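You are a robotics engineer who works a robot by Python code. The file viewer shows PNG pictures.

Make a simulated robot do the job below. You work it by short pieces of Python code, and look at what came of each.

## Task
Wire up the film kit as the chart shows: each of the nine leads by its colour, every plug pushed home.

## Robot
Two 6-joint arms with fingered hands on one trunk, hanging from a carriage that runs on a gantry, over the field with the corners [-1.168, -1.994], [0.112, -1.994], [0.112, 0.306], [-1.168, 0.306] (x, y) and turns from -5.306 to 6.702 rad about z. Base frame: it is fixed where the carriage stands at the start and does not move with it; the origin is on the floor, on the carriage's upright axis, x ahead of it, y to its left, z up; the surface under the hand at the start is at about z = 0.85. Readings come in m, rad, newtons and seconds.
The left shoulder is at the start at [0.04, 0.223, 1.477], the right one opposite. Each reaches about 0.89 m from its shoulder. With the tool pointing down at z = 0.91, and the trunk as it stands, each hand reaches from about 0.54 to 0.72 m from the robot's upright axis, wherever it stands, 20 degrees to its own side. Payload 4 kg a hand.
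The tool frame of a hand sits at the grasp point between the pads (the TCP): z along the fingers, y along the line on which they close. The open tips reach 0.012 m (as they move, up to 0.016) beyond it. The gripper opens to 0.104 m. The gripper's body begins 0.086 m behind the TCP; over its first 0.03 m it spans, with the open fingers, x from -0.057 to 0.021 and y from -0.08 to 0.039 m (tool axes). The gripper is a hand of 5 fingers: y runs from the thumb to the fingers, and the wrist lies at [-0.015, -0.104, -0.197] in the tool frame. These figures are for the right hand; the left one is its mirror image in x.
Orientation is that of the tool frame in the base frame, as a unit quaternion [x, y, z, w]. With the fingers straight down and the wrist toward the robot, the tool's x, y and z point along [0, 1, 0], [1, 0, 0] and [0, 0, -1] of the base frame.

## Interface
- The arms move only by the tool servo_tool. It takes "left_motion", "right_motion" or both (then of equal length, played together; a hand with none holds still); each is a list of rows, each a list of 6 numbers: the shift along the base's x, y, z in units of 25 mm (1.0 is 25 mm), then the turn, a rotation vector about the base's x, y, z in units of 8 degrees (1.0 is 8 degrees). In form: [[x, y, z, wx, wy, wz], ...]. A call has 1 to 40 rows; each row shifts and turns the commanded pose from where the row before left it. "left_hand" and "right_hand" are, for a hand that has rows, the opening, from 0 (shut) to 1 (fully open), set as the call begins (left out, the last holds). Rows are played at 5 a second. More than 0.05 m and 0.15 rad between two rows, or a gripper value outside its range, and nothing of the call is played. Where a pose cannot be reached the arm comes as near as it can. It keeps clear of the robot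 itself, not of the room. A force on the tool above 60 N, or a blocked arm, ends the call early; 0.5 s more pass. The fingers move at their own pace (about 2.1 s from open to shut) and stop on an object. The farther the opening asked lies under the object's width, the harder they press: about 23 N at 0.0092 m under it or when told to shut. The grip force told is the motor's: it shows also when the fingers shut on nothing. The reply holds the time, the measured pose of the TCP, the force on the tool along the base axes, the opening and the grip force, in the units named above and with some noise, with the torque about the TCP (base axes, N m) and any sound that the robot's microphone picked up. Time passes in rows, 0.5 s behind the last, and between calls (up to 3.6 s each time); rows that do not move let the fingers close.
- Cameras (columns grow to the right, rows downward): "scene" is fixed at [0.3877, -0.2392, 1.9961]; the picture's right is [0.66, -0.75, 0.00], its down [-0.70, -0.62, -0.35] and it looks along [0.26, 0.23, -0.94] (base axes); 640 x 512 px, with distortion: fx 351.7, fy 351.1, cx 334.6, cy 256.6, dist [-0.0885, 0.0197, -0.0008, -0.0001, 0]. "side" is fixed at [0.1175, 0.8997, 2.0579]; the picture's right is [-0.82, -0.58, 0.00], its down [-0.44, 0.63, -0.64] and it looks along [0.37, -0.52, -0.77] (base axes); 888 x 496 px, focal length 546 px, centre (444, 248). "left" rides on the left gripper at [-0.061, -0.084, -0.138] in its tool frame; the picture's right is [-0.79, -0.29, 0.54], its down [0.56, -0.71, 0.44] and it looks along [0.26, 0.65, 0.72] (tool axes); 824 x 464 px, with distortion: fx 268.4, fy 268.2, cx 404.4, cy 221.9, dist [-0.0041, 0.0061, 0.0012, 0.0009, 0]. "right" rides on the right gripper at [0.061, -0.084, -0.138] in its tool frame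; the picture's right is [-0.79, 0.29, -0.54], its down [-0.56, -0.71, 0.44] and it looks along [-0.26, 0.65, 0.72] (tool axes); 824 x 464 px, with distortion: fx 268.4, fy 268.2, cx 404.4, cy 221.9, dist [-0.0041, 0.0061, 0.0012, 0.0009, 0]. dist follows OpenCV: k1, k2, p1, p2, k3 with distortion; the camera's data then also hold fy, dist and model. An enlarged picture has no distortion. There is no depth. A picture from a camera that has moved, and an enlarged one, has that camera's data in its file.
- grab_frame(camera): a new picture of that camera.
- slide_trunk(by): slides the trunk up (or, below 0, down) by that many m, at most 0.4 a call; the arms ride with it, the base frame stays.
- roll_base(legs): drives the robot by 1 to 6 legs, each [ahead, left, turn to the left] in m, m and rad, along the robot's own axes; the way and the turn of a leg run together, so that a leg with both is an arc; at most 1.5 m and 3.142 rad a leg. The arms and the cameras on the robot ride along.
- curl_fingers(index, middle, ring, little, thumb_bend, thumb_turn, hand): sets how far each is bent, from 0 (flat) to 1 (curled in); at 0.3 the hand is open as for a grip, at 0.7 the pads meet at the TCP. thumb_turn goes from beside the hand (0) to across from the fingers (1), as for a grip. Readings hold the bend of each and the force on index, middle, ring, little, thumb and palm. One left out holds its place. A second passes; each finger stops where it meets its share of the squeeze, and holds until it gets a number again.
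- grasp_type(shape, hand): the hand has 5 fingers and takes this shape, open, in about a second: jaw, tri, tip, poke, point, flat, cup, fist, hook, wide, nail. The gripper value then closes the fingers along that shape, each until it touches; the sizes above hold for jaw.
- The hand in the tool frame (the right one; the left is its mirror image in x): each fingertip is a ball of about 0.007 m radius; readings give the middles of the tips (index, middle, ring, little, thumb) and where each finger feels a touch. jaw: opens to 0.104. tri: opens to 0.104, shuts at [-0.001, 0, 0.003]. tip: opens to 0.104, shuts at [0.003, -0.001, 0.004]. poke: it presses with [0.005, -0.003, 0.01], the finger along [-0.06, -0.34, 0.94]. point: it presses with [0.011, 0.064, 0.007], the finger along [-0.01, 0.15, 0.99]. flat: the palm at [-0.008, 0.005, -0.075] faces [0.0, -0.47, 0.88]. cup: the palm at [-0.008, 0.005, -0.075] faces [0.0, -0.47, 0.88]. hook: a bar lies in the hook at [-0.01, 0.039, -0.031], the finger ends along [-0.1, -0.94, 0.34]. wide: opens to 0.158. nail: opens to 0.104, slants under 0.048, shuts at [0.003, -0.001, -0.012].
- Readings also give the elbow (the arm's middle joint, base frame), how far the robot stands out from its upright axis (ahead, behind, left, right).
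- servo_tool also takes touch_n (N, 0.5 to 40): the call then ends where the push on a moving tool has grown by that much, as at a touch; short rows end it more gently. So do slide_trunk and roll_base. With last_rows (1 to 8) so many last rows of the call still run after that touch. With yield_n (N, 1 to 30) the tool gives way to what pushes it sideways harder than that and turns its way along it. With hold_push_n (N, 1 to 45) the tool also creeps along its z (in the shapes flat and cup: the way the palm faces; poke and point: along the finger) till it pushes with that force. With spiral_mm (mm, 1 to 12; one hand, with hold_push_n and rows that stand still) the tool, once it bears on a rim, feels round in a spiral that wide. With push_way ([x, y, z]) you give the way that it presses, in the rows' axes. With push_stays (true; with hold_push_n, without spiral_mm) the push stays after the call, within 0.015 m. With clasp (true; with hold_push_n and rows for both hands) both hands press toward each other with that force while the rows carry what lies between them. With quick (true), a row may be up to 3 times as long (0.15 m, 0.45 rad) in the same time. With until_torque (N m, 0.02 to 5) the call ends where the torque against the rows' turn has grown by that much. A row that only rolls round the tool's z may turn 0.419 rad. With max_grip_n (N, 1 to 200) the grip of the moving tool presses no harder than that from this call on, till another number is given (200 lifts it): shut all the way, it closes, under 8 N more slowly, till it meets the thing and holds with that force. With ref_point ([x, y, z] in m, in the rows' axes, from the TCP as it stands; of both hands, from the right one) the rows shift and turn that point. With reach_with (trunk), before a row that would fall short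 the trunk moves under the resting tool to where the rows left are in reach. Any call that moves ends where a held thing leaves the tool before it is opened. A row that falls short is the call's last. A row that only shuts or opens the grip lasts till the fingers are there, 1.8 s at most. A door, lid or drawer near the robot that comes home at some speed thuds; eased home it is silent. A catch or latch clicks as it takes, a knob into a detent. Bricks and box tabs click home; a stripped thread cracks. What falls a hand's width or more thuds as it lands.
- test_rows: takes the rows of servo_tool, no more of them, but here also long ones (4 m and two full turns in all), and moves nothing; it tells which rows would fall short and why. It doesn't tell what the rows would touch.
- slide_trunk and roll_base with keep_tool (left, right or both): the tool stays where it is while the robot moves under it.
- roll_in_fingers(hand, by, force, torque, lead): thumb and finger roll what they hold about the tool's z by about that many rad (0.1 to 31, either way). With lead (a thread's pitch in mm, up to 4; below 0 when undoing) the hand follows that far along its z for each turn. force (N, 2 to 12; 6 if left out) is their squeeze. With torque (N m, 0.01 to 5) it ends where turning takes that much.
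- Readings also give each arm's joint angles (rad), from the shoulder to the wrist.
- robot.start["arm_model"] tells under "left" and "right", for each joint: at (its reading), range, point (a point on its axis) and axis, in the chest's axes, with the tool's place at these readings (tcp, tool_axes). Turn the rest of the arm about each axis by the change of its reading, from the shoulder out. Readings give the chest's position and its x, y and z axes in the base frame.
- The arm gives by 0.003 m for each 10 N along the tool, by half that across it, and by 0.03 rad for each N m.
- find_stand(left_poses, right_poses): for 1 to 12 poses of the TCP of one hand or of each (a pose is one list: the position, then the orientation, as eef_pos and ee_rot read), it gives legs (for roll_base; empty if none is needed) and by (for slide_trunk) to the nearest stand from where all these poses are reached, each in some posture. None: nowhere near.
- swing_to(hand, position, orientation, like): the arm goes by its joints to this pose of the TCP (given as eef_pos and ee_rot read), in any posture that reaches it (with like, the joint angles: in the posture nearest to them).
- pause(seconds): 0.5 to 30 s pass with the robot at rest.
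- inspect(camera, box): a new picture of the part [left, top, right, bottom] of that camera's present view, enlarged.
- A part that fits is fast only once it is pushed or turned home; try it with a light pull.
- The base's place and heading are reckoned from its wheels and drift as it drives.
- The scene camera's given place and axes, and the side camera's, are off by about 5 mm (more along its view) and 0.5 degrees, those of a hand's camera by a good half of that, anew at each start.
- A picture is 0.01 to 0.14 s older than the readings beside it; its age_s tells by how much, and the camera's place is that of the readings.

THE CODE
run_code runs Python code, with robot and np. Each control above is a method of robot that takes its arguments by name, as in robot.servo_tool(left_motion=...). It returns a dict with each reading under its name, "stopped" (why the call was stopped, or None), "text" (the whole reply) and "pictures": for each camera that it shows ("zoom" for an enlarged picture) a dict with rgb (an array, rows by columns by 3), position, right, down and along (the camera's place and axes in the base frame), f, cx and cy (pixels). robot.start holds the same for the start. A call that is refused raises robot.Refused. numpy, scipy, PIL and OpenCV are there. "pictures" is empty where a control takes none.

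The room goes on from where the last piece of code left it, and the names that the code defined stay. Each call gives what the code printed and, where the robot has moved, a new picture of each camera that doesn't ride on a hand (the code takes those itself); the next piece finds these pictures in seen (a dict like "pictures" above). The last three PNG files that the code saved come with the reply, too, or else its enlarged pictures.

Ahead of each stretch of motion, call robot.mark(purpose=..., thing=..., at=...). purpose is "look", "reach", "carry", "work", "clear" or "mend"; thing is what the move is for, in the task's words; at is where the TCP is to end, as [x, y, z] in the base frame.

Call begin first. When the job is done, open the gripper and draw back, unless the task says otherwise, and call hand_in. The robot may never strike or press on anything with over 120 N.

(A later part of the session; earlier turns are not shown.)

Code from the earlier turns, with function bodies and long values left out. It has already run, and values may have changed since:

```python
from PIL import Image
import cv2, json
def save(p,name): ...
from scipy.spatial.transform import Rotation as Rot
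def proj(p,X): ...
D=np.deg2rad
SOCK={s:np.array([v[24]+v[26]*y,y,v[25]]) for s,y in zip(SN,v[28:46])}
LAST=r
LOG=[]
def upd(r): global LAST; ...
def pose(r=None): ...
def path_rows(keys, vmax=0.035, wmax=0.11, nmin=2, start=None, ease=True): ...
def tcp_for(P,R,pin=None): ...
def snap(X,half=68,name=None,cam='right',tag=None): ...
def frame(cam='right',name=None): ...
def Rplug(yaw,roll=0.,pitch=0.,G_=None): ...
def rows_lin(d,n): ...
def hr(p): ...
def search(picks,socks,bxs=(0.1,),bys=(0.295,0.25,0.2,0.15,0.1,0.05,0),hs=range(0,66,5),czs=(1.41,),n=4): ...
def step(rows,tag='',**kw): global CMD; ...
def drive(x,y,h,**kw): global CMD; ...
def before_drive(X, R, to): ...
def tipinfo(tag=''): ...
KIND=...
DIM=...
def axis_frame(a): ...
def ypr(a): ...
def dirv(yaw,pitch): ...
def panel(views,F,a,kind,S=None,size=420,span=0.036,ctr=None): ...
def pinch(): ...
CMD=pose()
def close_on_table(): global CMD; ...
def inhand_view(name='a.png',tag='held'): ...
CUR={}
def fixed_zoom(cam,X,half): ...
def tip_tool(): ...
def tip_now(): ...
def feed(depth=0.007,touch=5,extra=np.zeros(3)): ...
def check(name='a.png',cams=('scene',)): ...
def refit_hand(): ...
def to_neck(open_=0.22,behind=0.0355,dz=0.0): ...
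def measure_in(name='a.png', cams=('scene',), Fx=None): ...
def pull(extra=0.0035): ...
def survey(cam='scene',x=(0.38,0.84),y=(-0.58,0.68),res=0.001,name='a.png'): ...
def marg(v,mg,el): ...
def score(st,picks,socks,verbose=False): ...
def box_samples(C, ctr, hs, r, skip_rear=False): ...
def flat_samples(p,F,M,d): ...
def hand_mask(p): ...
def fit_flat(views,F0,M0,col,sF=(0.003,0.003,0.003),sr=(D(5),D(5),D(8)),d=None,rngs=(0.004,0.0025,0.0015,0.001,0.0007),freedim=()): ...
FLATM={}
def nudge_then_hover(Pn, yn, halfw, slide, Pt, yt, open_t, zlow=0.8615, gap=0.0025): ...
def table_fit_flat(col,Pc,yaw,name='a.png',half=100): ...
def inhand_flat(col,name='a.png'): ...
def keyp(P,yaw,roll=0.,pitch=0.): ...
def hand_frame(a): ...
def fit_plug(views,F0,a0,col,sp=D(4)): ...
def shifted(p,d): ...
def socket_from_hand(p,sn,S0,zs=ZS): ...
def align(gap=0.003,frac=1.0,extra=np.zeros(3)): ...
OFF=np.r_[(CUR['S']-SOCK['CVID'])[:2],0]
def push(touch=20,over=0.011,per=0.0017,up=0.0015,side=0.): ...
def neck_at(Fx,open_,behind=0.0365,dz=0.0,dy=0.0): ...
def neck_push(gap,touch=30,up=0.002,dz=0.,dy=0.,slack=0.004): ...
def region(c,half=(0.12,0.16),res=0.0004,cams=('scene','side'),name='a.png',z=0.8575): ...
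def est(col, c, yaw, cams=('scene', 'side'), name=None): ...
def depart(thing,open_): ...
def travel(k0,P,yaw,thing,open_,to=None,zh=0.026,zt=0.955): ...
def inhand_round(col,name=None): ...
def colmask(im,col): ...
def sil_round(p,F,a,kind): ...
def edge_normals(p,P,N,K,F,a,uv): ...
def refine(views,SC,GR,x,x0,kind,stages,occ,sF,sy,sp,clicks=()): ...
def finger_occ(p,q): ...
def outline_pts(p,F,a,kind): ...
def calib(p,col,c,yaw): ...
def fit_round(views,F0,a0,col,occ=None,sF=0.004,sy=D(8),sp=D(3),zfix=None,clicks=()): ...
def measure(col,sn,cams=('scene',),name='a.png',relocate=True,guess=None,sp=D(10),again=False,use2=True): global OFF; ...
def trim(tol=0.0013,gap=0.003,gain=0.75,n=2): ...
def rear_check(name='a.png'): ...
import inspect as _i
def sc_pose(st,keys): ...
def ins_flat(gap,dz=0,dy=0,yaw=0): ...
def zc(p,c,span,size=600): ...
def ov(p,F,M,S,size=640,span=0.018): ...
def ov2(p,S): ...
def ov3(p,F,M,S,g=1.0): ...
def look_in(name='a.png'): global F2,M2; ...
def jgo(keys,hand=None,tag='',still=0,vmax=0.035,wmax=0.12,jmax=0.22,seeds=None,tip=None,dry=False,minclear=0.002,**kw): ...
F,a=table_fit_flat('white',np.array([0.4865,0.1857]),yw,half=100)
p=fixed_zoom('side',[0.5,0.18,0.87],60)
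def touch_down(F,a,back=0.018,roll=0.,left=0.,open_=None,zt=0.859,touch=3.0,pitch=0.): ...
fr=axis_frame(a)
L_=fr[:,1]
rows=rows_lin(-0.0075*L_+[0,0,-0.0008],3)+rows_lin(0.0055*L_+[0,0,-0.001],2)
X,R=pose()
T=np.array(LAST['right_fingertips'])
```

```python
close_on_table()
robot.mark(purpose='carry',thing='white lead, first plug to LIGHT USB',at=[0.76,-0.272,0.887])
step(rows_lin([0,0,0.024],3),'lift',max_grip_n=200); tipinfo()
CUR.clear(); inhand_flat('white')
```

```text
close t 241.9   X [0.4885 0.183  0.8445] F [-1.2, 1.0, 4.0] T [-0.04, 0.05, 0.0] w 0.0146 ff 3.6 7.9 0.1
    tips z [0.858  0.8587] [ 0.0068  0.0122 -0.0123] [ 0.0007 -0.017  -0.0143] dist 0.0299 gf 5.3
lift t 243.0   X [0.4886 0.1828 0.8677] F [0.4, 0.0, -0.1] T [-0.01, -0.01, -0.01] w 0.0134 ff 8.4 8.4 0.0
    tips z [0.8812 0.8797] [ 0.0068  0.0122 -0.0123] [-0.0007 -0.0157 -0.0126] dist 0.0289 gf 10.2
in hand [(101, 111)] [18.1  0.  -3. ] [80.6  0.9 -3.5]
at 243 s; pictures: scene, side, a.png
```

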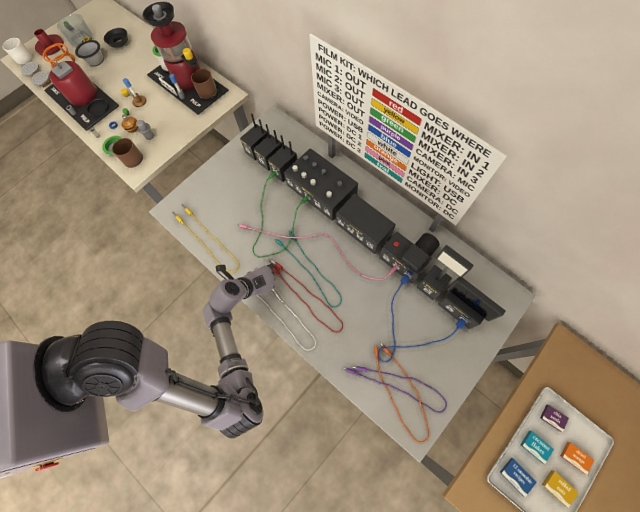

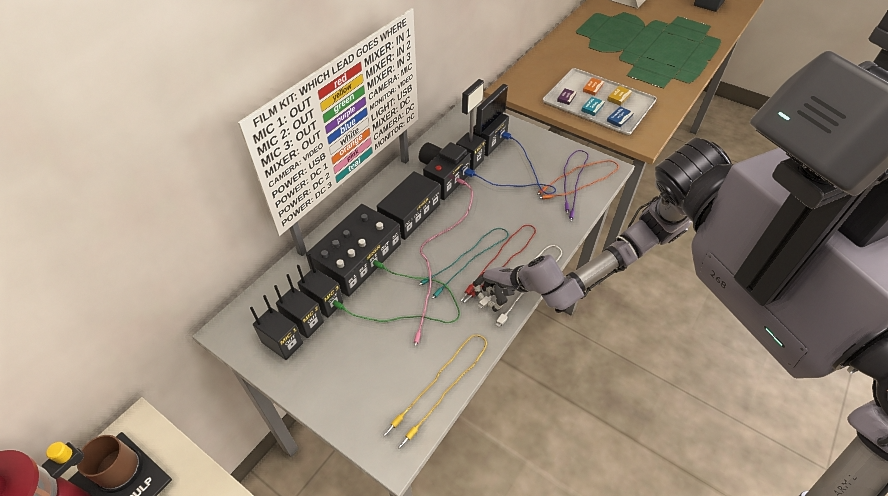

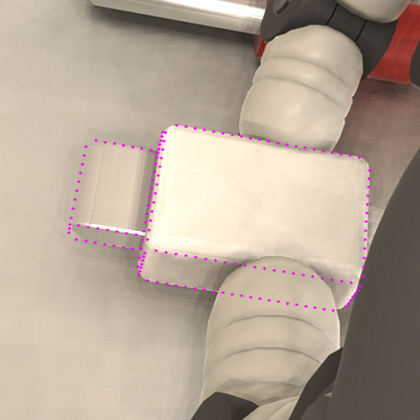

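```python
sn='LUSB'; CUR['S']=np.r_[(SOCK[sn]+OFF)[:2],0.8865]; CUR['zs']=0.8865
to=(0.1,0.15,D(30))
kb=before_drive(*keyp([0.715,-0.265,0.975],D(0),0,D(5)),to); print(kb[0])
k1=keyp([0.52,0.175,0.96],D(72),0,D(5))
jgo([k1,kb],vmax=0.04,wmax=0.13,tag='carry',tip=tip_tool()); tipinfo()
drive(*to)
kS=ins_flat(0.027,0.001)
jgo([ins_flat(0.045,0.03),kS],tip=tip_tool(),vmax=0.03,still=1,tag='standoff'); tipinfo()
F,a,S=measure('white',sn,cams=('scene',),name='a.png')
T=survey('scene',name='b.png')
```

```text
[0.69269747 0.09155659 0.96189321]
  path {'n': 10, 'margin': 0.34, 'min_q6': 1.07, 'max_q2': 0.89, 'elbow_z': 1.116, 'end': [-0.28, 0.88, 1.67, 0.21, -1.59, 2.66]} clear ((0.091, 9, 12, 0), 0.067)
carry t 245.4   X [0.6931 0.0906 0.9628] F [0.9, -0.5, -0.5] T [0.02, -0.02, 0.02] w 0.0126 ff 9.4 9.4 0.0
    err mm [ 0.4 -1.   0.9] deg [-0.3 -0.  -0.5]
    tips z [0.9758 0.9755] [ 0.0068  0.0122 -0.0123] [ 0.     -0.0152 -0.0127] dist 0.0282 gf 10.3
leg [ 0.11  -0.104] -0.522 max x,y [0.1   0.158]
drive t 247.5   X [ 0.7125 -0.2713  0.9624] F [0.2, 0.0, -0.2] T [-0.01, 0.0, 0.05] w 0.0128 ff 9.1 9.1 0.1
   stand [0.1017, 0.1476, 0.518]
  path {'n': 5, 'margin': 0.34, 'min_q6': 1.36, 'max_q2': 0.87, 'elbow_z': 1.136, 'end': [0.01, 0.65, 1.2, 0.02, -1.36, 2.39]} clear ((0.023, 4, 12, 0), 0.041)
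standoff t 249.1   X [ 0.7466 -0.275   0.8781] F [-0.6, -0.7, 0.0] T [0.0, 0.01, -0.01] w 0.0125 ff 8.8 8.8 0.0
    err mm [-3.3  0.4  0.7] deg [-0.3  0.1 -0.1]
    tips z [0.8909 0.8923] [ 0.0068  0.0122 -0.0123] [ 0.001  -0.0147 -0.0135] dist 0.0275 gf 10.0
   sockets seen [('LUSB', [-0.0, 0.6])]
   hand only [-2.  -0.3  3.7] [-30.1  -1.6   1.1]
   roll 4.4
   tip-S [-29.9  -2.1   0.2] yaw,pitch [-2.2  0.3] [(126, 131), (74, 74)] F tool [18.5 -4.8 -2.7] a [ 0.914 -0.191  0.358] S [ 0.8028 -0.273   0.8874]
at 249 s; pictures: scene, side, a.png, b.png
```

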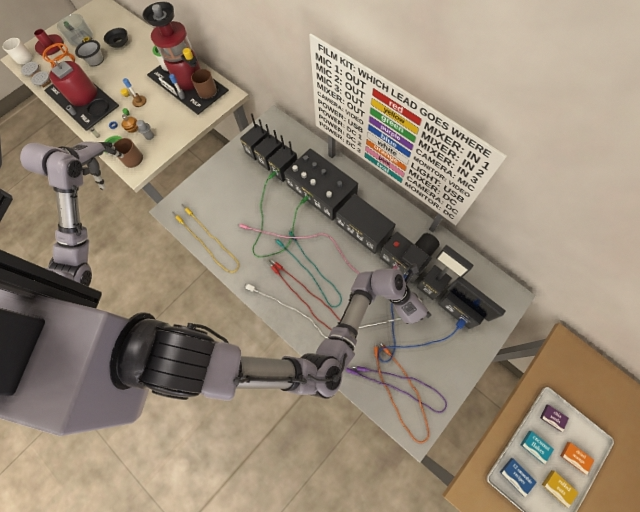

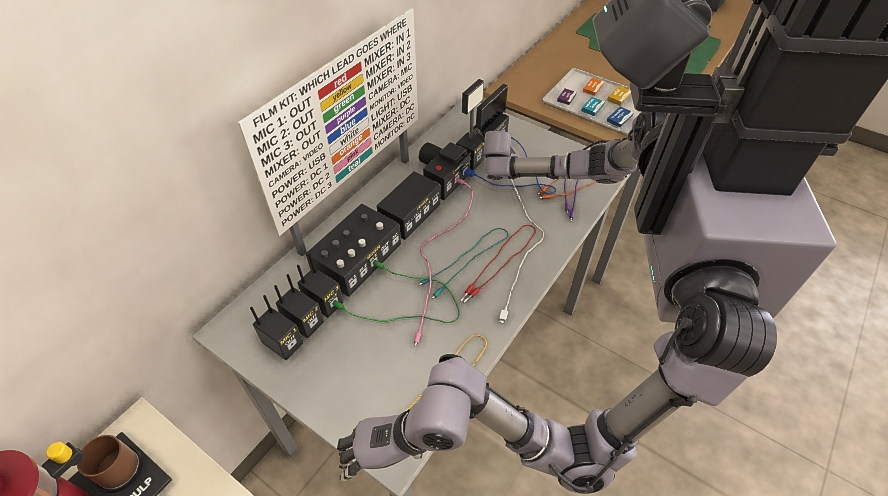

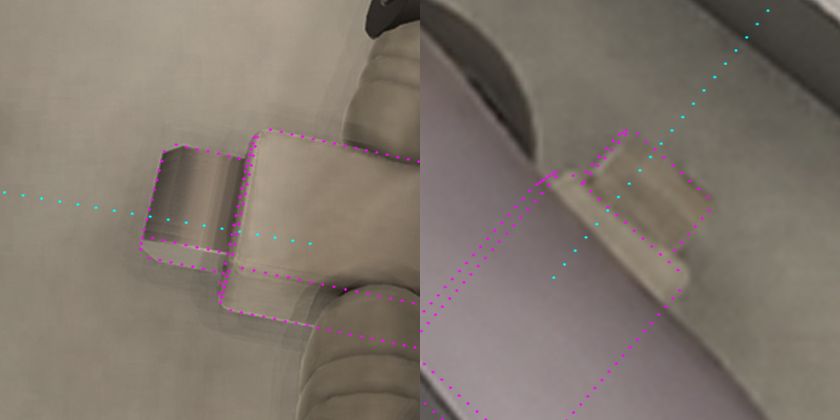

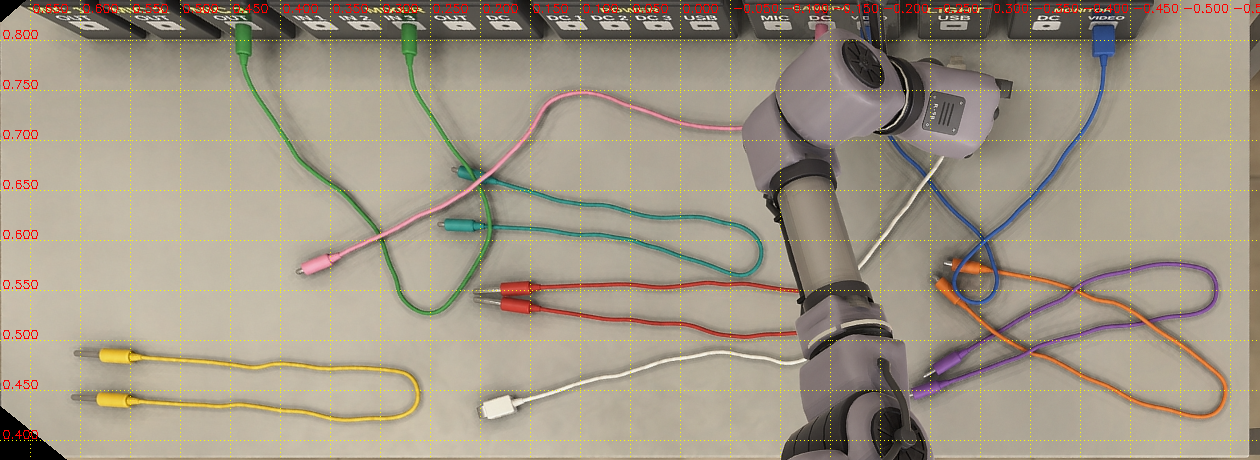

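```python
robot.mark(purpose='work',thing='white plug into LIGHT USB',at=[0.787,-0.273,0.878])
def ov(p,F,M,S,size=600,span=0.02,gain=1.0):
    d=DIM[KIND[CUR['col']]]; c=S-[0.005,0,0]; ppm=p['f']/np.linalg.norm(c-p['position']); sc=size/(2*span*ppm); u,v=proj(p,c); W=np.array([[sc,0,size/2-u*sc],[0,sc,size/2-v*sc]])
    im=np.clip(cv2.warpAffine(p['rgb'],W,(size,size),flags=cv2.INTER_CUBIC)*gain,0,255).astype(np.uint8); t=np.linspace(-1,1,15)
    if 'w' in d: hole=np.r_[[S+[0,d['w']/2*x,d['t']/2*s] for x in t for s in(1,-1)],[S+[0,d['w']/2*s,d['t']/2*x] for x in t[::3] for s in(1,-1)]]
    else: hole=np.array([S+[0,d['rp']*np.cos(x),d['rp']*np.sin(x)] for x in np.linspace(0,2*np.pi,24)])
    for q in proj(p,hole)@W[:,:2].T+W[:,2]: cv2.circle(im,(int(q[0]),int(q[1])),1,(0,255,255),-1)
    if F is not None:
        P=F+flat_samples(p,F,M,d)[0]@M.T if 'w' in d else outline_pts(p,F,M,KIND[CUR['col']])
        for q in proj(p,P)@W[:,:2].T+W[:,2]: cv2.circle(im,(int(q[0]),int(q[1])),1,(255,0,255),-1)
    return im
def look_in(name='a.png',keep=False):
    S=CUR['S']; B0=CUR['views'][1]; col=CUR['col']; lp=DIM[KIND[col]]['lp']
    frame(); A=hr(snap(S-[0.014,0,0],80,tag='mouth')); B1=fixed_zoom(CUR.get('cam','scene'),SOCK[CUR['sn']]-[0.004,0,0],54); B1=dict(B1,**{k:B0[k] for k in ('position','right','down','along')})
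    X,R=pose()
    if 'M' in CUR:
        F2,M2,info,_=fit_flat([A,B1],X+R@CUR['F'],R@CUR['M'],col,rngs=(0.002,0.0013,0.0009,0.0007)); a2=M2[:,0]; ang=np.round(np.rad2deg(Rot.from_matrix(M2).as_euler('ZYX'))*[1,-1,1],1)
    else: F2,a2,info=fit_round([A,B1],X+R@CUR['F'],R@CUR['a'],col,finger_occ,sF=0.002,sp=D(3)); M2=a2; ang=ypr(a2)
    print('   seen tip-S',np.round((F2+lp*a2-S)*1000,1),'yaw, nose-up, roll',ang,info,'reading',np.round((tip_now()-S)*1000,1))
    Image.fromarray(np.hstack([ov(A,F2,M2,S),ov(B1,F2,M2,S,gain=1.4)])).save(name); CUR['seen']=(F2,M2,a2)
    if keep: keep_seen()
def keep_seen():
    F2,M2,a2=CUR['seen']; X,R=pose(); CUR.update(F=R.T@(F2-X),a=R.T@a2)
    if 'M' in CUR: CUR.update(M=R.T@M2,up=R.T@M2[:,2])
align(0.004); look_in()
```

```text
align t 250.4   X [ 0.7735 -0.2733  0.8783] F [-0.6, -0.4, -0.4] T [-0.01, 0.02, 0.01] w 0.0125 ff 8.7 8.7 0.1
    err mm [-0.9  1.5  0.6] deg [ 0.2 -0.3  0.1]
    tip-S by reading [-3.   1.3  0.3]
   seen tip-S [-2.9  1.3  0.6] yaw, nose-up, roll [0.6 2.  0.2] [(117, 130), (71, 71)] reading [-3.   1.3  0.3]
at 250 s; pictures: scene, side, a.png
```

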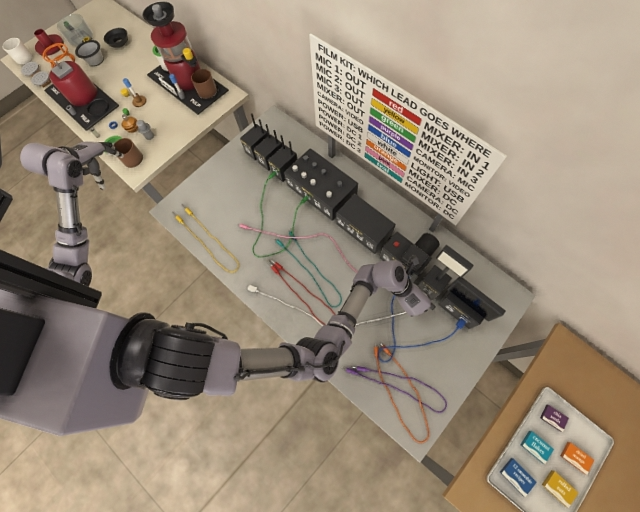

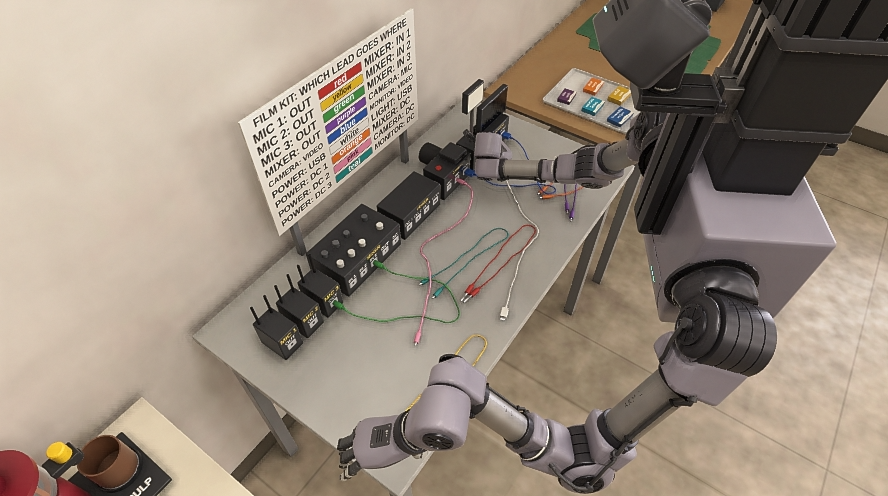

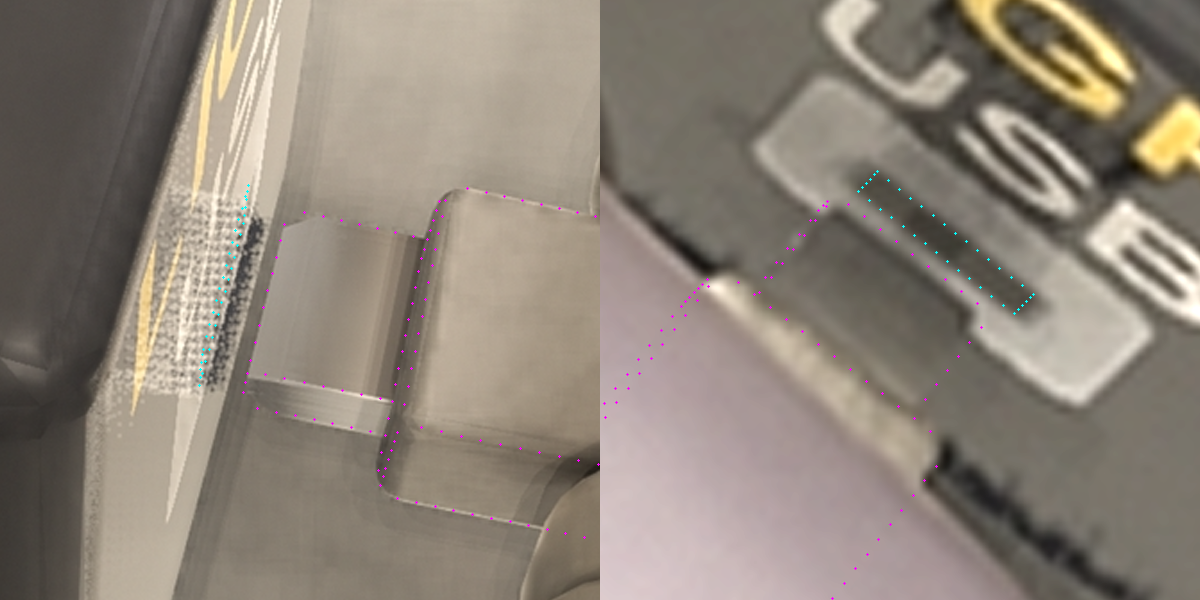

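```python
def feed2(depth=0.005,touch=4,gain=0.95,dz=0.0003):
    e=tip_now()-CUR['S']; d=depth-e[0]+0.001; n=int(np.ceil(d/0.0015))
    rows=[list(np.array([0.0003,-gain*e[1],-gain*e[2]+dz])/0.025)+[0,0,0],[0]*6]+rows_lin([d,0,0],n)
    step(rows,'feed',touch_n=touch); e=tip_now()-CUR['S']; print('    tip-S by reading',np.round(e*1000,1)); return e
feed2(); look_in()
```

```text
feed t 252.8 STOP stopped in row 9 (right hand): the force on the tool changed by as muc X [ 0.7799 -0.2758  0.8785] F [-1.1, 0.4, 0.3] T [-0.03, 0.0, 0.04] w 0.0119 ff 18.3 19.1 0.1
    tip-S by reading [ 3.4 -1.2  0.5]
   seen tip-S [ 2.5 -0.3  1.8] yaw, nose-up, roll [ 1.8  2.8 -0.5] [(137, 143), (64, 64)] reading [ 3.4 -1.2  0.5]
at 253 s; pictures: scene, side, a.png
```

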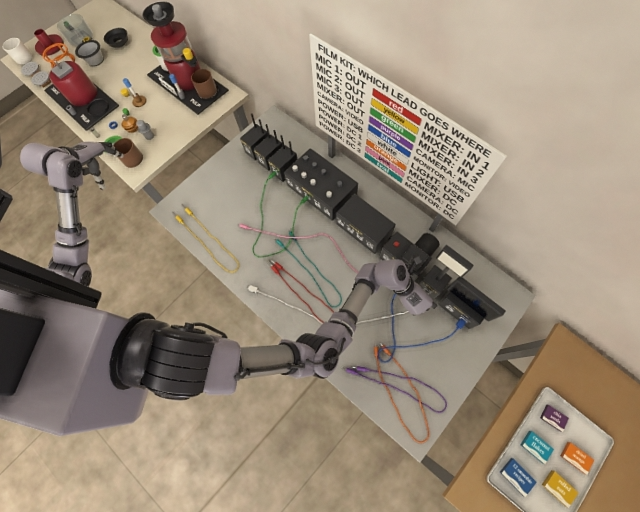

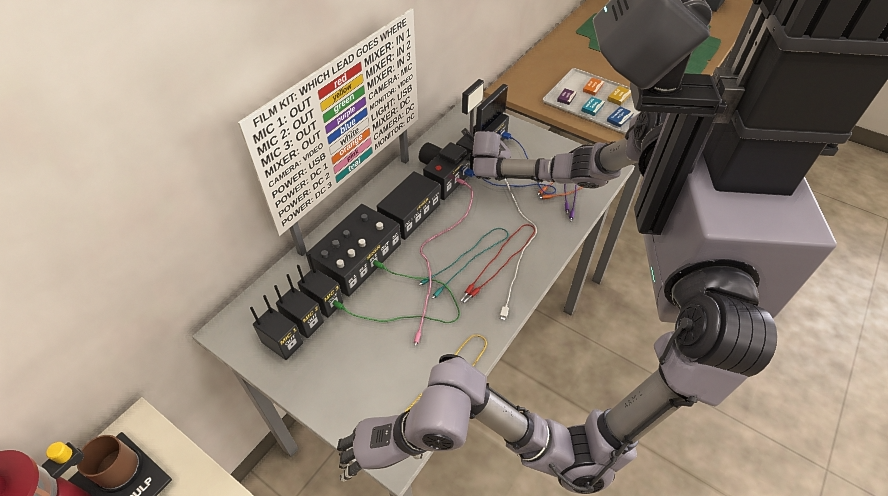

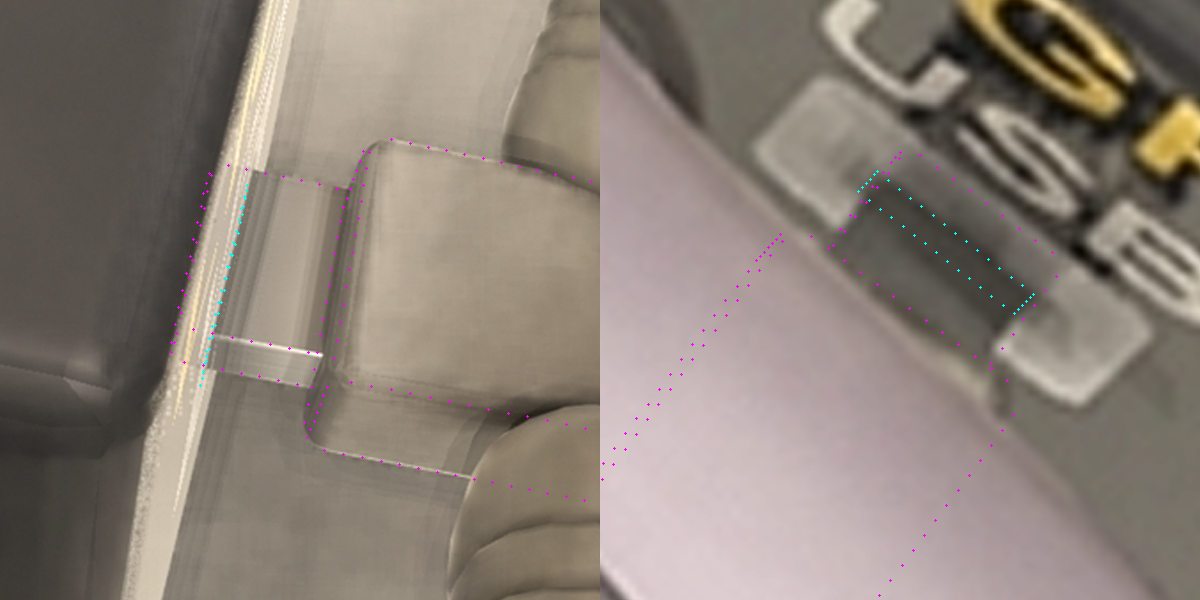

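```python
ok=push(touch=15,over=0.011,up=0.003,side=0.0007); check('a.png'); print(ok)
```

```text
push t 255.2 STOP stopped in row 10 (right hand): the force on the tool changed by as mu X [ 0.7844 -0.2759  0.8791] F [-9.3, 0.9, 0.3] T [0.03, -0.11, 0.05] w 0.0124 ff 19.9 20.4 0.1
    tips z [0.8927 0.8916] [ 0.0072  0.0123 -0.0121] [-0.0016 -0.0143 -0.0137] dist 0.0281 gf 22.5
    short of home by reading 1.6 off axis [-1.4  1.1]
False
at 255 s; pictures: scene, side, a.png
```

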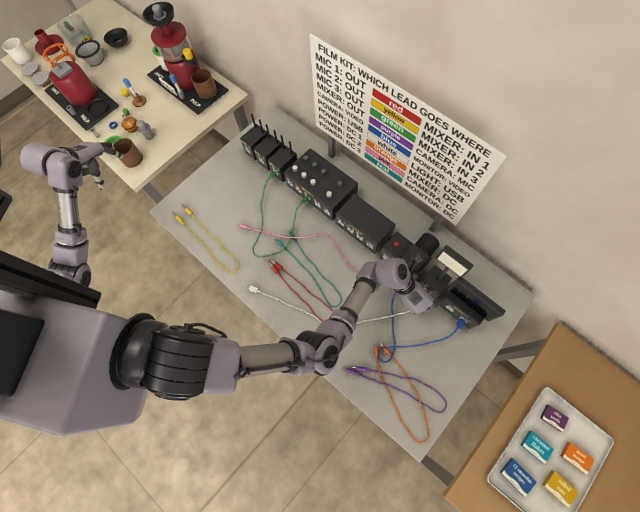

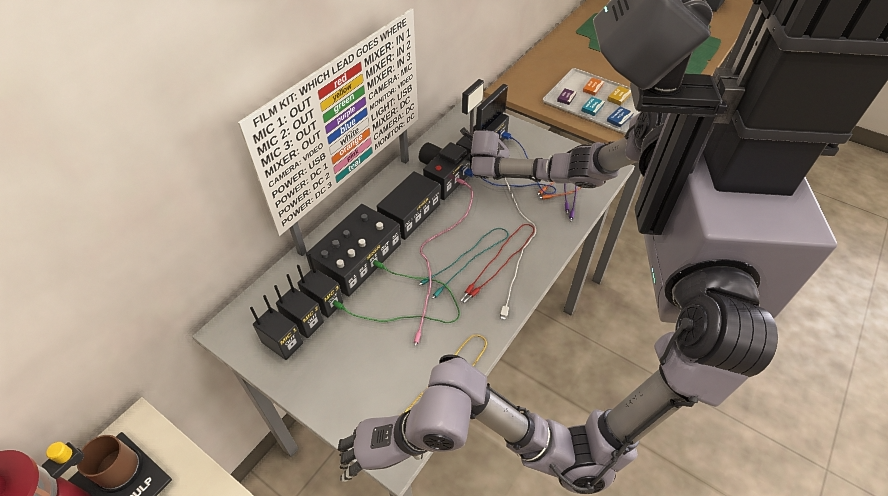

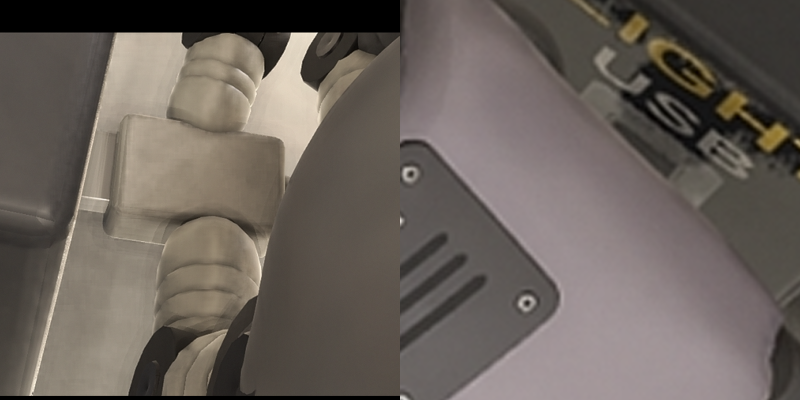

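```python
def look_hand(name='a.png',slip=0.002):
    S=CUR['S']; col=CUR['col']; lp=DIM[KIND[col]]['lp']; frame(); A=hr(snap(S-[0.02,0,0],90,tag='in')); X,R=pose()
    if 'M' in CUR:
        F2,M2,info,_=fit_flat([A],X+R@CUR['F']-[slip,0,0],R@CUR['M'],col,rngs=(0.003,0.002,0.0013,0.0009,0.0007)); a2=M2[:,0]; ang=np.round(np.rad2deg(Rot.from_matrix(M2).as_euler('ZYX'))*[1,-1,1],1); FLATM.update(M=M2)
    else: F2,a2,info=fit_round([A],X+R@CUR['F']-[slip,0,0],R@CUR['a'],col,finger_occ,sF=0.002,sp=D(3)); M2=a2; ang=ypr(a2)
    print('   front-S',np.round((F2-S)*1000,1),'yaw, nose-up, roll',ang,info,'pinch-S',np.round((pinch()-S)*1000,1))
    Image.fromarray(panel([A],F2,a2,KIND[col],S,size=500,span=0.026,ctr=F2-0.008*a2)).save(name); CUR['seen']=(F2,M2,a2); return F2,a2
look_hand(); print(LAST['right_touch'])
```

```text
front-S [-4.5 -1.   1.1] yaw, nose-up, roll [ 1.7 -2.  -0.6] [(76, 87)] pinch-S [-20.4  -1.8   4.7]
[[0.0052, 0.0079, -0.0104], None, None, None, [0.0005, -0.0099, -0.0087]]
at 255 s; pictures: a.png
```

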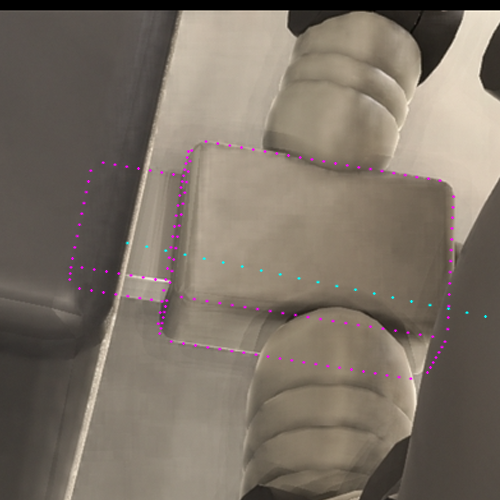

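```python
rows=np.array(rows_lin([0.015,0,0],10)); rows[:3,1]+=0.0012/3/0.025; rows[3:8,2]+=0.0008/5/0.025
r=step(rows,'push',touch_n=10); tipinfo(); look_hand()
```

```text
push t 257.6 STOP stopped in row 9 (right hand): the force on the tool changed by as muc X [ 0.7889 -0.2745  0.8795] F [-7.6, -0.1, -1.8] T [0.03, -0.1, -0.1] w 0.0122 ff 19.6 19.7 0.1
    ['heard: snap']
    tips z [0.894 0.892] [ 0.0071  0.0115 -0.0131] [-0.0016 -0.0143 -0.0137] dist 0.0272 gf 23.1
   front-S [-0.2 -1.1 -0.4] yaw, nose-up, roll [ 0.6 -0.3 -1.4] [(66, 81)] pinch-S [-16.    0.1   5.6]
at 258 s; pictures: scene, side, a.png
```

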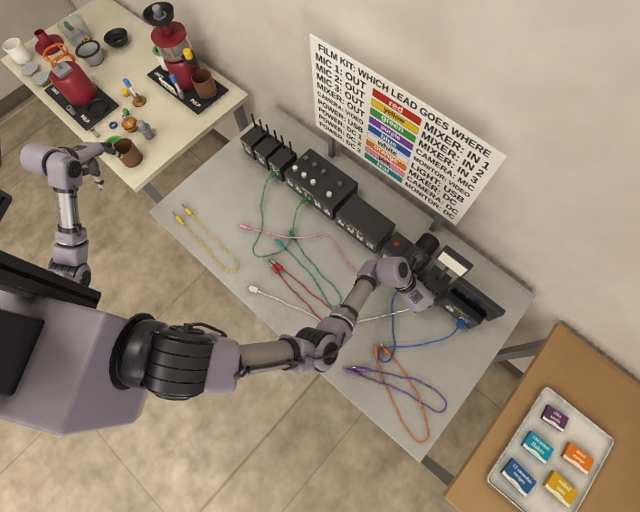

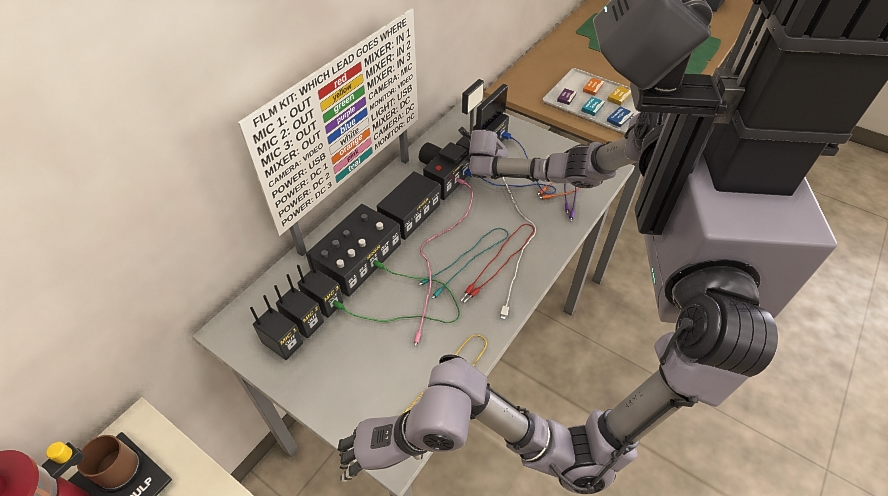

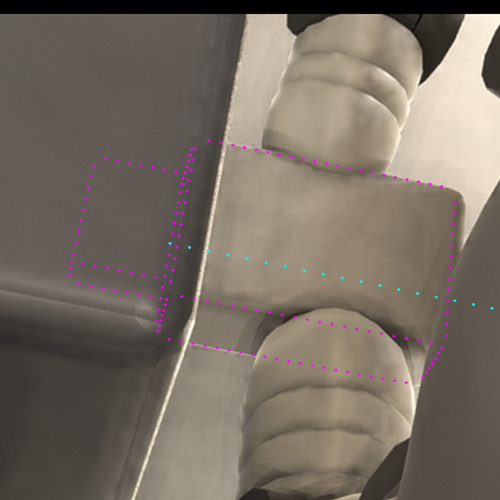

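```python
def pull2(want=3.5,c=0.00052):
    X0=pose()[0]; fx=LAST['right_force'][0]; d=-(want-fx)*c
    step(rows_lin([d,0,0],3)+[[0]*6]*2,'pull'); print('    moved',np.round((pose()[0]-X0)*1000,1),'mean F',LAST['right_mean force'])
pull2()
c,yw=est('white',[0.434,0.181],D(103),cams=('scene',),name='a.png'); W2=(c,yw)
P=c-0.004*dirv(yw,0)
print(search([(P[0],P[1],np.rad2deg(yw))],[],bxs=(0.05,0,-0.05,-0.1),bys=(0.2,0.15,0.1,0.05),hs=range(40,86,5),n=14))
print(search([],[('PUSB',0)],bxs=(0.1,0.05),bys=(0.297,0.25,0.2,0.15,0.1),hs=range(10,61,5),n=12))
```

```text
pull t 258.6   X [ 0.7881 -0.2751  0.8815] F [1.8, -0.7, -5.0] T [-0.01, 0.04, -0.07] w 0.0116 ff 18.9 17.7 0.1
    moved [-0.8 -0.6  2. ] mean F [2.27, -1.79, -4.36]
  est white scene [0.4354 0.179 ] 96.5 [(95, 95)]
[(0.53, (-0.1, 0.05, 65, 1.41)), (0.52, (-0.1, 0.05, 60, 1.41)), (0.51, (-0.1, 0.1, 55, 1.41)), (0.5, (-0.1, 0.1, 60, 1.41)), (0.5, (-0.1, 0.05, 70, 1.41)), (0.48, (-0.1, 0.1, 65, 1.41)), (0.46, (-0.1, 0.15, 50, 1.41)), (0.45, (-0.05, 0.05, 65, 1.41)), (0.45, (-0.1, 0.15, 55, 1.41)), (0.45, (-0.1, 0.15, 45, 1.41)), (0.44, (-0.05, 0.1, 60, 1.41)), (0.44, (-0.05, 0.05, 70, 1.41)), (0.44, (-0.1, 0.2, 40, 1.41)), (0.43, (-0.1, 0.15, 60, 1.41))]
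[(0.41, (0.1, 0.297, 25, 1.41)), (0.4, (0.05, 0.297, 40, 1.41)), (0.38, (0.1, 0.25, 25, 1.41)), (0.38, (0.05, 0.297, 35, 1.41)), (0.38, (0.05, 0.25, 35, 1.41)), (0.37, (0.1, 0.297, 30, 1.41)), (0.37, (0.1, 0.297, 20, 1.41)), (0.36, (0.1, 0.297, 35, 1.41)), (0.36, (0.1, 0.25, 20, 1.41)), (0.36, (0.1, 0.2, 25, 1.41)), (0.36, (0.05, 0.25, 40, 1.41)), (0.34, (0.05, 0.2, 35, 1.41))]
at 259 s; pictures: scene, side, a.png
```

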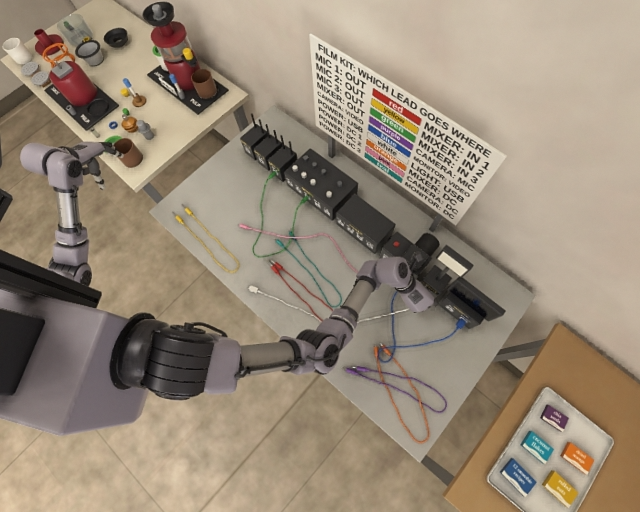

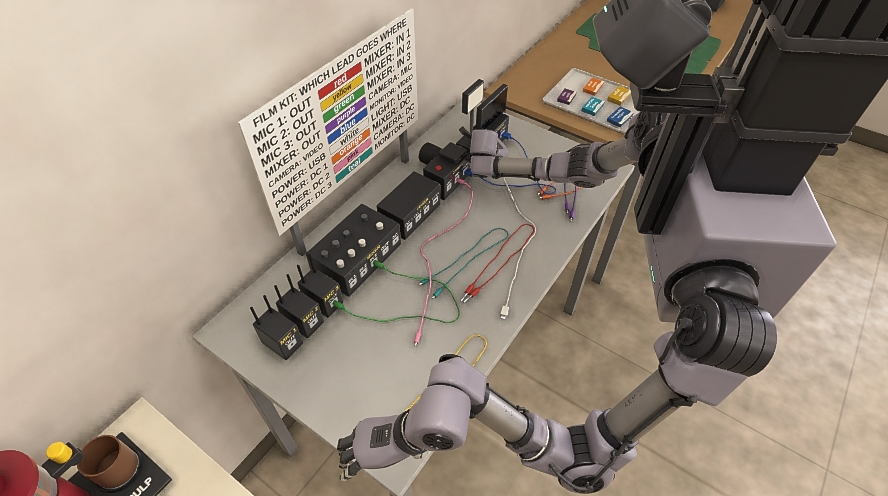

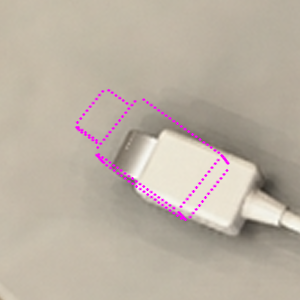

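```python
def pull2(want=3.5,c=0.00055):
    X0=pose()[0]; fx=LAST['right_force'][0]; d=-(want-fx)*c
    step(rows_lin([d,0,0.35*d],3)+[[0]*6]*2,'pull'); print('    moved',np.round((pose()[0]-X0)*1000,1),'mean F',LAST['right_mean force'])
c,yw=est('white',[0.437,0.168],D(108),cams=('scene',),name='a.png'); W2=(c,yw)
P=c-0.004*dirv(yw,0)
assert abs(c[1]-0.168)<0.004 and abs(yw-D(108))<D(6)
k0=depart('white lead, first plug',0.27)
travel(k0,P,yw,'white lead, second plug',0.27,to=(-0.06,0.12,D(58)))
F,a=table_fit_flat('white',c+OFF,yw,name='b.png')
T=region((0.74,-0.25),(0.09,0.16),0.0005,name='c.png')
```

```text
est white scene [0.4369 0.1693] 107.4 [(134, 137)]
open t 260.4   X [ 0.788  -0.2753  0.8816] F [0.0, -0.3, -0.5] T [0.0, -0.02, -0.02] w 0.0294 ff 0.0 0.0 0.1
  path {'n': 14, 'margin': 0.35, 'min_q6': 0.98, 'max_q2': 0.77, 'elbow_z': 1.135, 'end': [-0.69, 0.51, 2.15, -0.16, -0.98, 1.59]} clear ((0.007, 0, 2, 0), 0.076)
travel t 263.7   X [ 0.5679 -0.0501  0.9296] F [-0.4, 0.4, 0.5] T [0.0, -0.02, 0.0] w 0.0295 ff 0.1 0.0 0.1
    err mm [2.4 0.4 2.7] deg [-0.3 -0.4  0.4]
leg [-0.137  0.093] 0.494 max x,y [0.094 0.149]
drive t 265.7   X [0.4449 0.1629 0.9286] F [-0.3, 0.0, 0.1] T [-0.01, -0.01, 0.0] w 0.0295 ff 0.0 0.0 0.1
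   stand [-0.0629, 0.1222, 1.008]
  path {'n': 5, 'margin': 0.37, 'min_q6': 0.84, 'max_q2': 0.54, 'elbow_z': 1.133, 'end': [-0.62, 0.4, 1.96, -0.21, -0.84, 1.52]} clear ((0.296, 1, 3, 0), 0.034)
hover t 267.1   X [0.4414 0.1665 0.873 ] F [-0.5, -0.3, 0.4] T [0.03, 0.0, -0.03] w 0.0295 ff 0.0 0.0 0.1
    err mm [-0.6  1.   1.1] deg [-0.  -0.3 -0.2]
    tips z [0.886  0.8865] [ 0.0078  0.0198 -0.0122] [ 0.0001 -0.0222 -0.013 ] dist 0.0427 gf 0.1
fit centre [0.4361 0.168  0.8539] yaw 108.9 [(117, 128)]
at 267 s; pictures: scene, side, a.png, b.png, c.png
```

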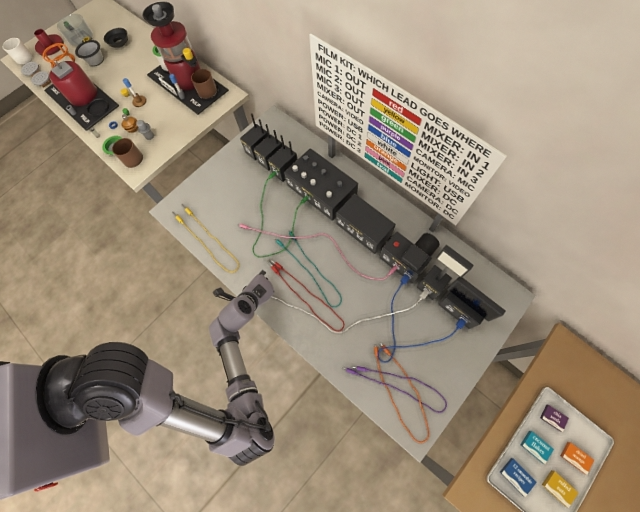

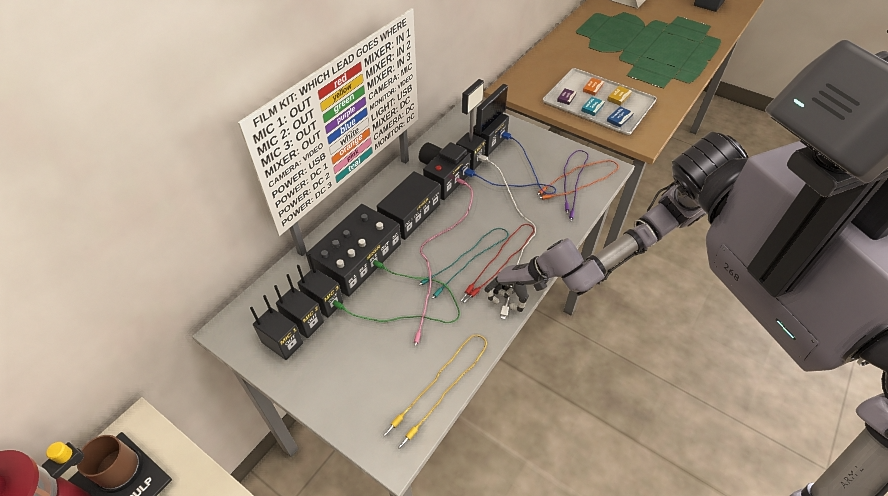

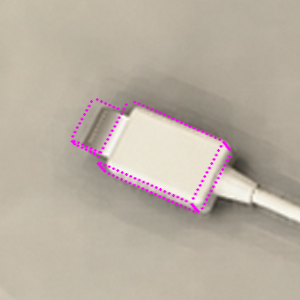

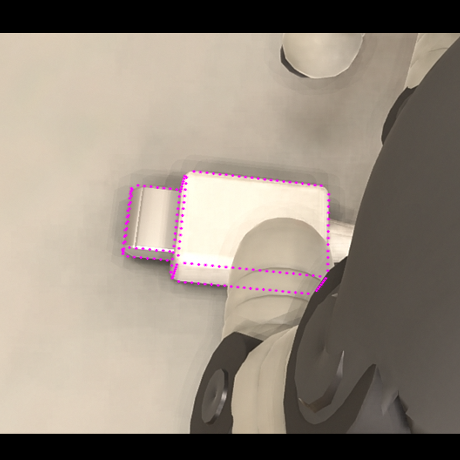

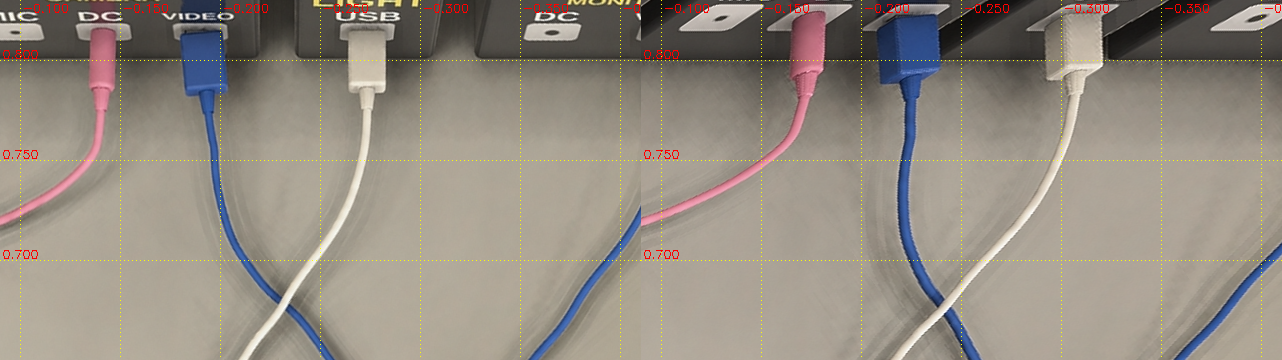

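```python
def pick(F,a,back=0.018,roll=0.,left=0.,open_=None,zmax=0.8612,pitch=0.):
    d=touch_down(F,a,back,roll,left,open_,pitch=pitch)
    assert LAST['stopped'] and pinch()[2]<zmax and abs(d[0][1]+d[1][1])<9,'check the touch'
    close_on_table()
def lift(thing,at):
    robot.mark(purpose='carry',thing=thing,at=[float(x) for x in at]); step(rows_lin([0,0,0.024],3),'lift',max_grip_n=200); tipinfo(); CUR.clear()
pick(F,a,0.0185)
lift('white lead, second plug to POWER USB',[0.76,-0.03,0.887]); inhand_flat('white')
```

```text
touch t 270.3 STOP stopped in row 13 (right hand): the force on the tool changed by as mu X [0.4394 0.165  0.8451] F [0.6, -1.4, 0.6] T [-0.05, -0.02, 0.02] w 0.0279 ff 1.3 0.2 0.1
    tips z [0.858  0.8589] [ 0.0078  0.0198 -0.0122] [ 0.0011 -0.0223 -0.0129] dist 0.0426 gf 0.1
    [[0.0031, 0.0158, -0.0055], None, None, None, None]
    index, thumb vs plug front [array([-20.3, -22.9,   4.1]), array([-15.5,  19.5,   5. ])]
close t 272.0   X [0.4391 0.1642 0.8442] F [-0.3, 0.2, 3.1] T [-0.01, 0.0, 0.0] w 0.0145 ff 5.5 5.2 0.0
    tips z [0.8569 0.8587] [ 0.0067  0.0113 -0.0118] [ 0.0002 -0.017  -0.0143] dist 0.0291 gf 4.9
lift t 273.0   X [0.4364 0.1643 0.867 ] F [0.2, -0.1, 0.2] T [0.01, -0.02, -0.01] w 0.0125 ff 8.5 8.6 0.1
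    tips z [0.8797 0.881 ] [ 0.0067  0.0113 -0.0118] [ 0.0004 -0.0162 -0.0138] dist 0.0283 gf 10.2
in hand [(120, 131)] [17.2 -0.  -4.9] [108.    2.9  -1. ]
at 273 s; pictures: scene, side, a.png
```

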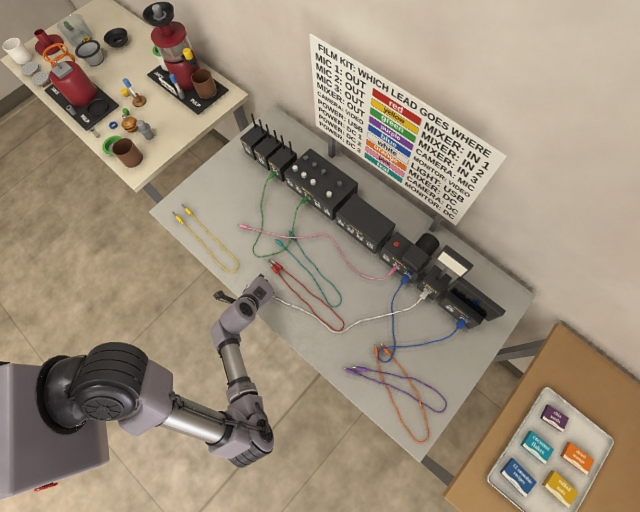

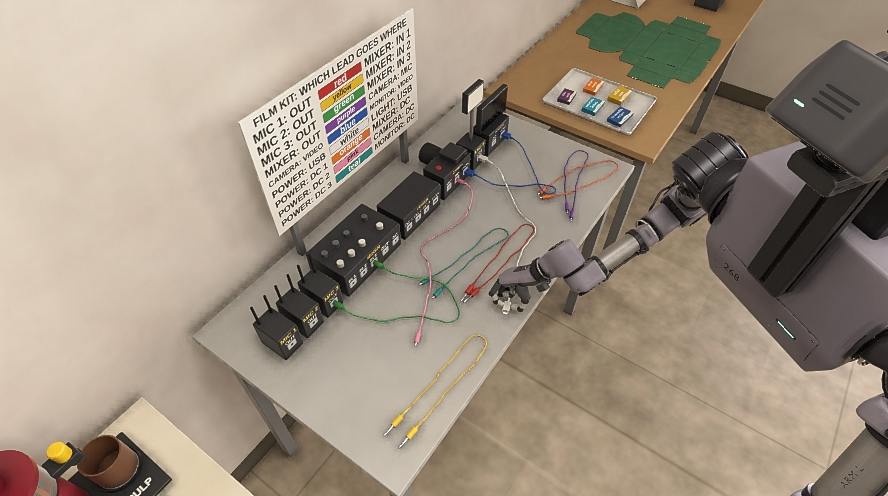

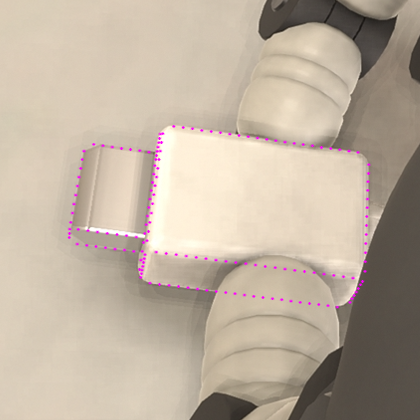

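```python
def set_target(sn): CUR['S']=np.r_[(SOCK[sn]+OFF)[:2],0.887]; CUR['zs']=0.887; CUR['sn']=sn
sn='PUSB'; set_target(sn); to=(0.07,0.26,D(34))
kb=before_drive(*keyp([0.72,-0.025,0.975],D(0),0,D(5)),to); print(kb[0])
k1=keyp([0.475,0.14,0.96],D(90),0,D(5))
jgo([k1,kb],vmax=0.04,wmax=0.13,tag='carry',tip=tip_tool()); tipinfo()
drive(*to)
jgo([ins_flat(0.043,0.03),ins_flat(0.027,0.001)],tip=tip_tool(),vmax=0.03,still=1,tag='standoff'); tipinfo()
F,a,S=measure('white',sn,cams=('scene',),name='a.png')
T=survey('scene',name='b.png')
```

```text
[0.64866639 0.12158621 0.96189321]
  path {'n': 14, 'margin': 0.22, 'min_q6': 0.8, 'max_q2': 0.69, 'elbow_z': 1.117, 'end': [0.01, 0.57, 1.59, -0.09, -1.79, 2.51]} clear ((0.132, 13, 12, 0), 0.063)
carry t 276.2   X [0.6461 0.1203 0.9614] F [-0.2, -0.1, -0.2] T [0.01, 0.02, 0.01] w 0.0122 ff 8.2 8.1 0.1
    err mm [-2.6 -1.3 -0.5] deg [-0.2  0.1  0.3]
    tips z [0.974  0.9754] [ 0.0067  0.0113 -0.0118] [ 0.0004 -0.0162 -0.0138] dist 0.0283 gf 10.1
leg [0.193 0.   ] -0.416 max x,y [0.07 0.26]
drive t 278.0   X [ 0.7209 -0.0284  0.9612] F [0.9, -0.2, 0.3] T [0.01, 0.0, 0.0] w 0.0128 ff 8.6 8.4 0.1
   stand [0.0755, 0.2633, 0.587]
  path {'n': 5, 'margin': 0.22, 'min_q6': 1.51, 'max_q2': 0.57, 'elbow_z': 1.111, 'end': [0.14, 0.47, 1.2, -0.18, -1.51, 2.47]} clear ((0.023, 4, 12, 0), 0.042)
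standoff t 279.5   X [ 0.7477 -0.0324  0.8785] F [0.0, 0.3, -0.3] T [0.0, -0.04, 0.01] w 0.0121 ff 10.6 10.6 0.0
    err mm [-2.4  0.4  0.1] deg [-0.   0.1 -0. ]
    tips z [0.8909 0.8925] [ 0.0067  0.0113 -0.0118] [ 0.0011 -0.016  -0.0133] dist 0.0279 gf 10.7
   sockets seen [('PUSB', [-0.2, -1.6])]
   hand only [-2.2 -1.6  3.1] [-28.9   0.7   1.6]
   roll 4.0
   tip-S [-28.7   0.3   0.9] yaw,pitch [-2.2  1.4] [(126, 133), (94, 94)] F tool [18.3 -5.5 -2.6] a [ 0.906 -0.21   0.368] S [ 0.8025 -0.0325  0.8877]
at 280 s; pictures: scene, side, a.png, b.png
```

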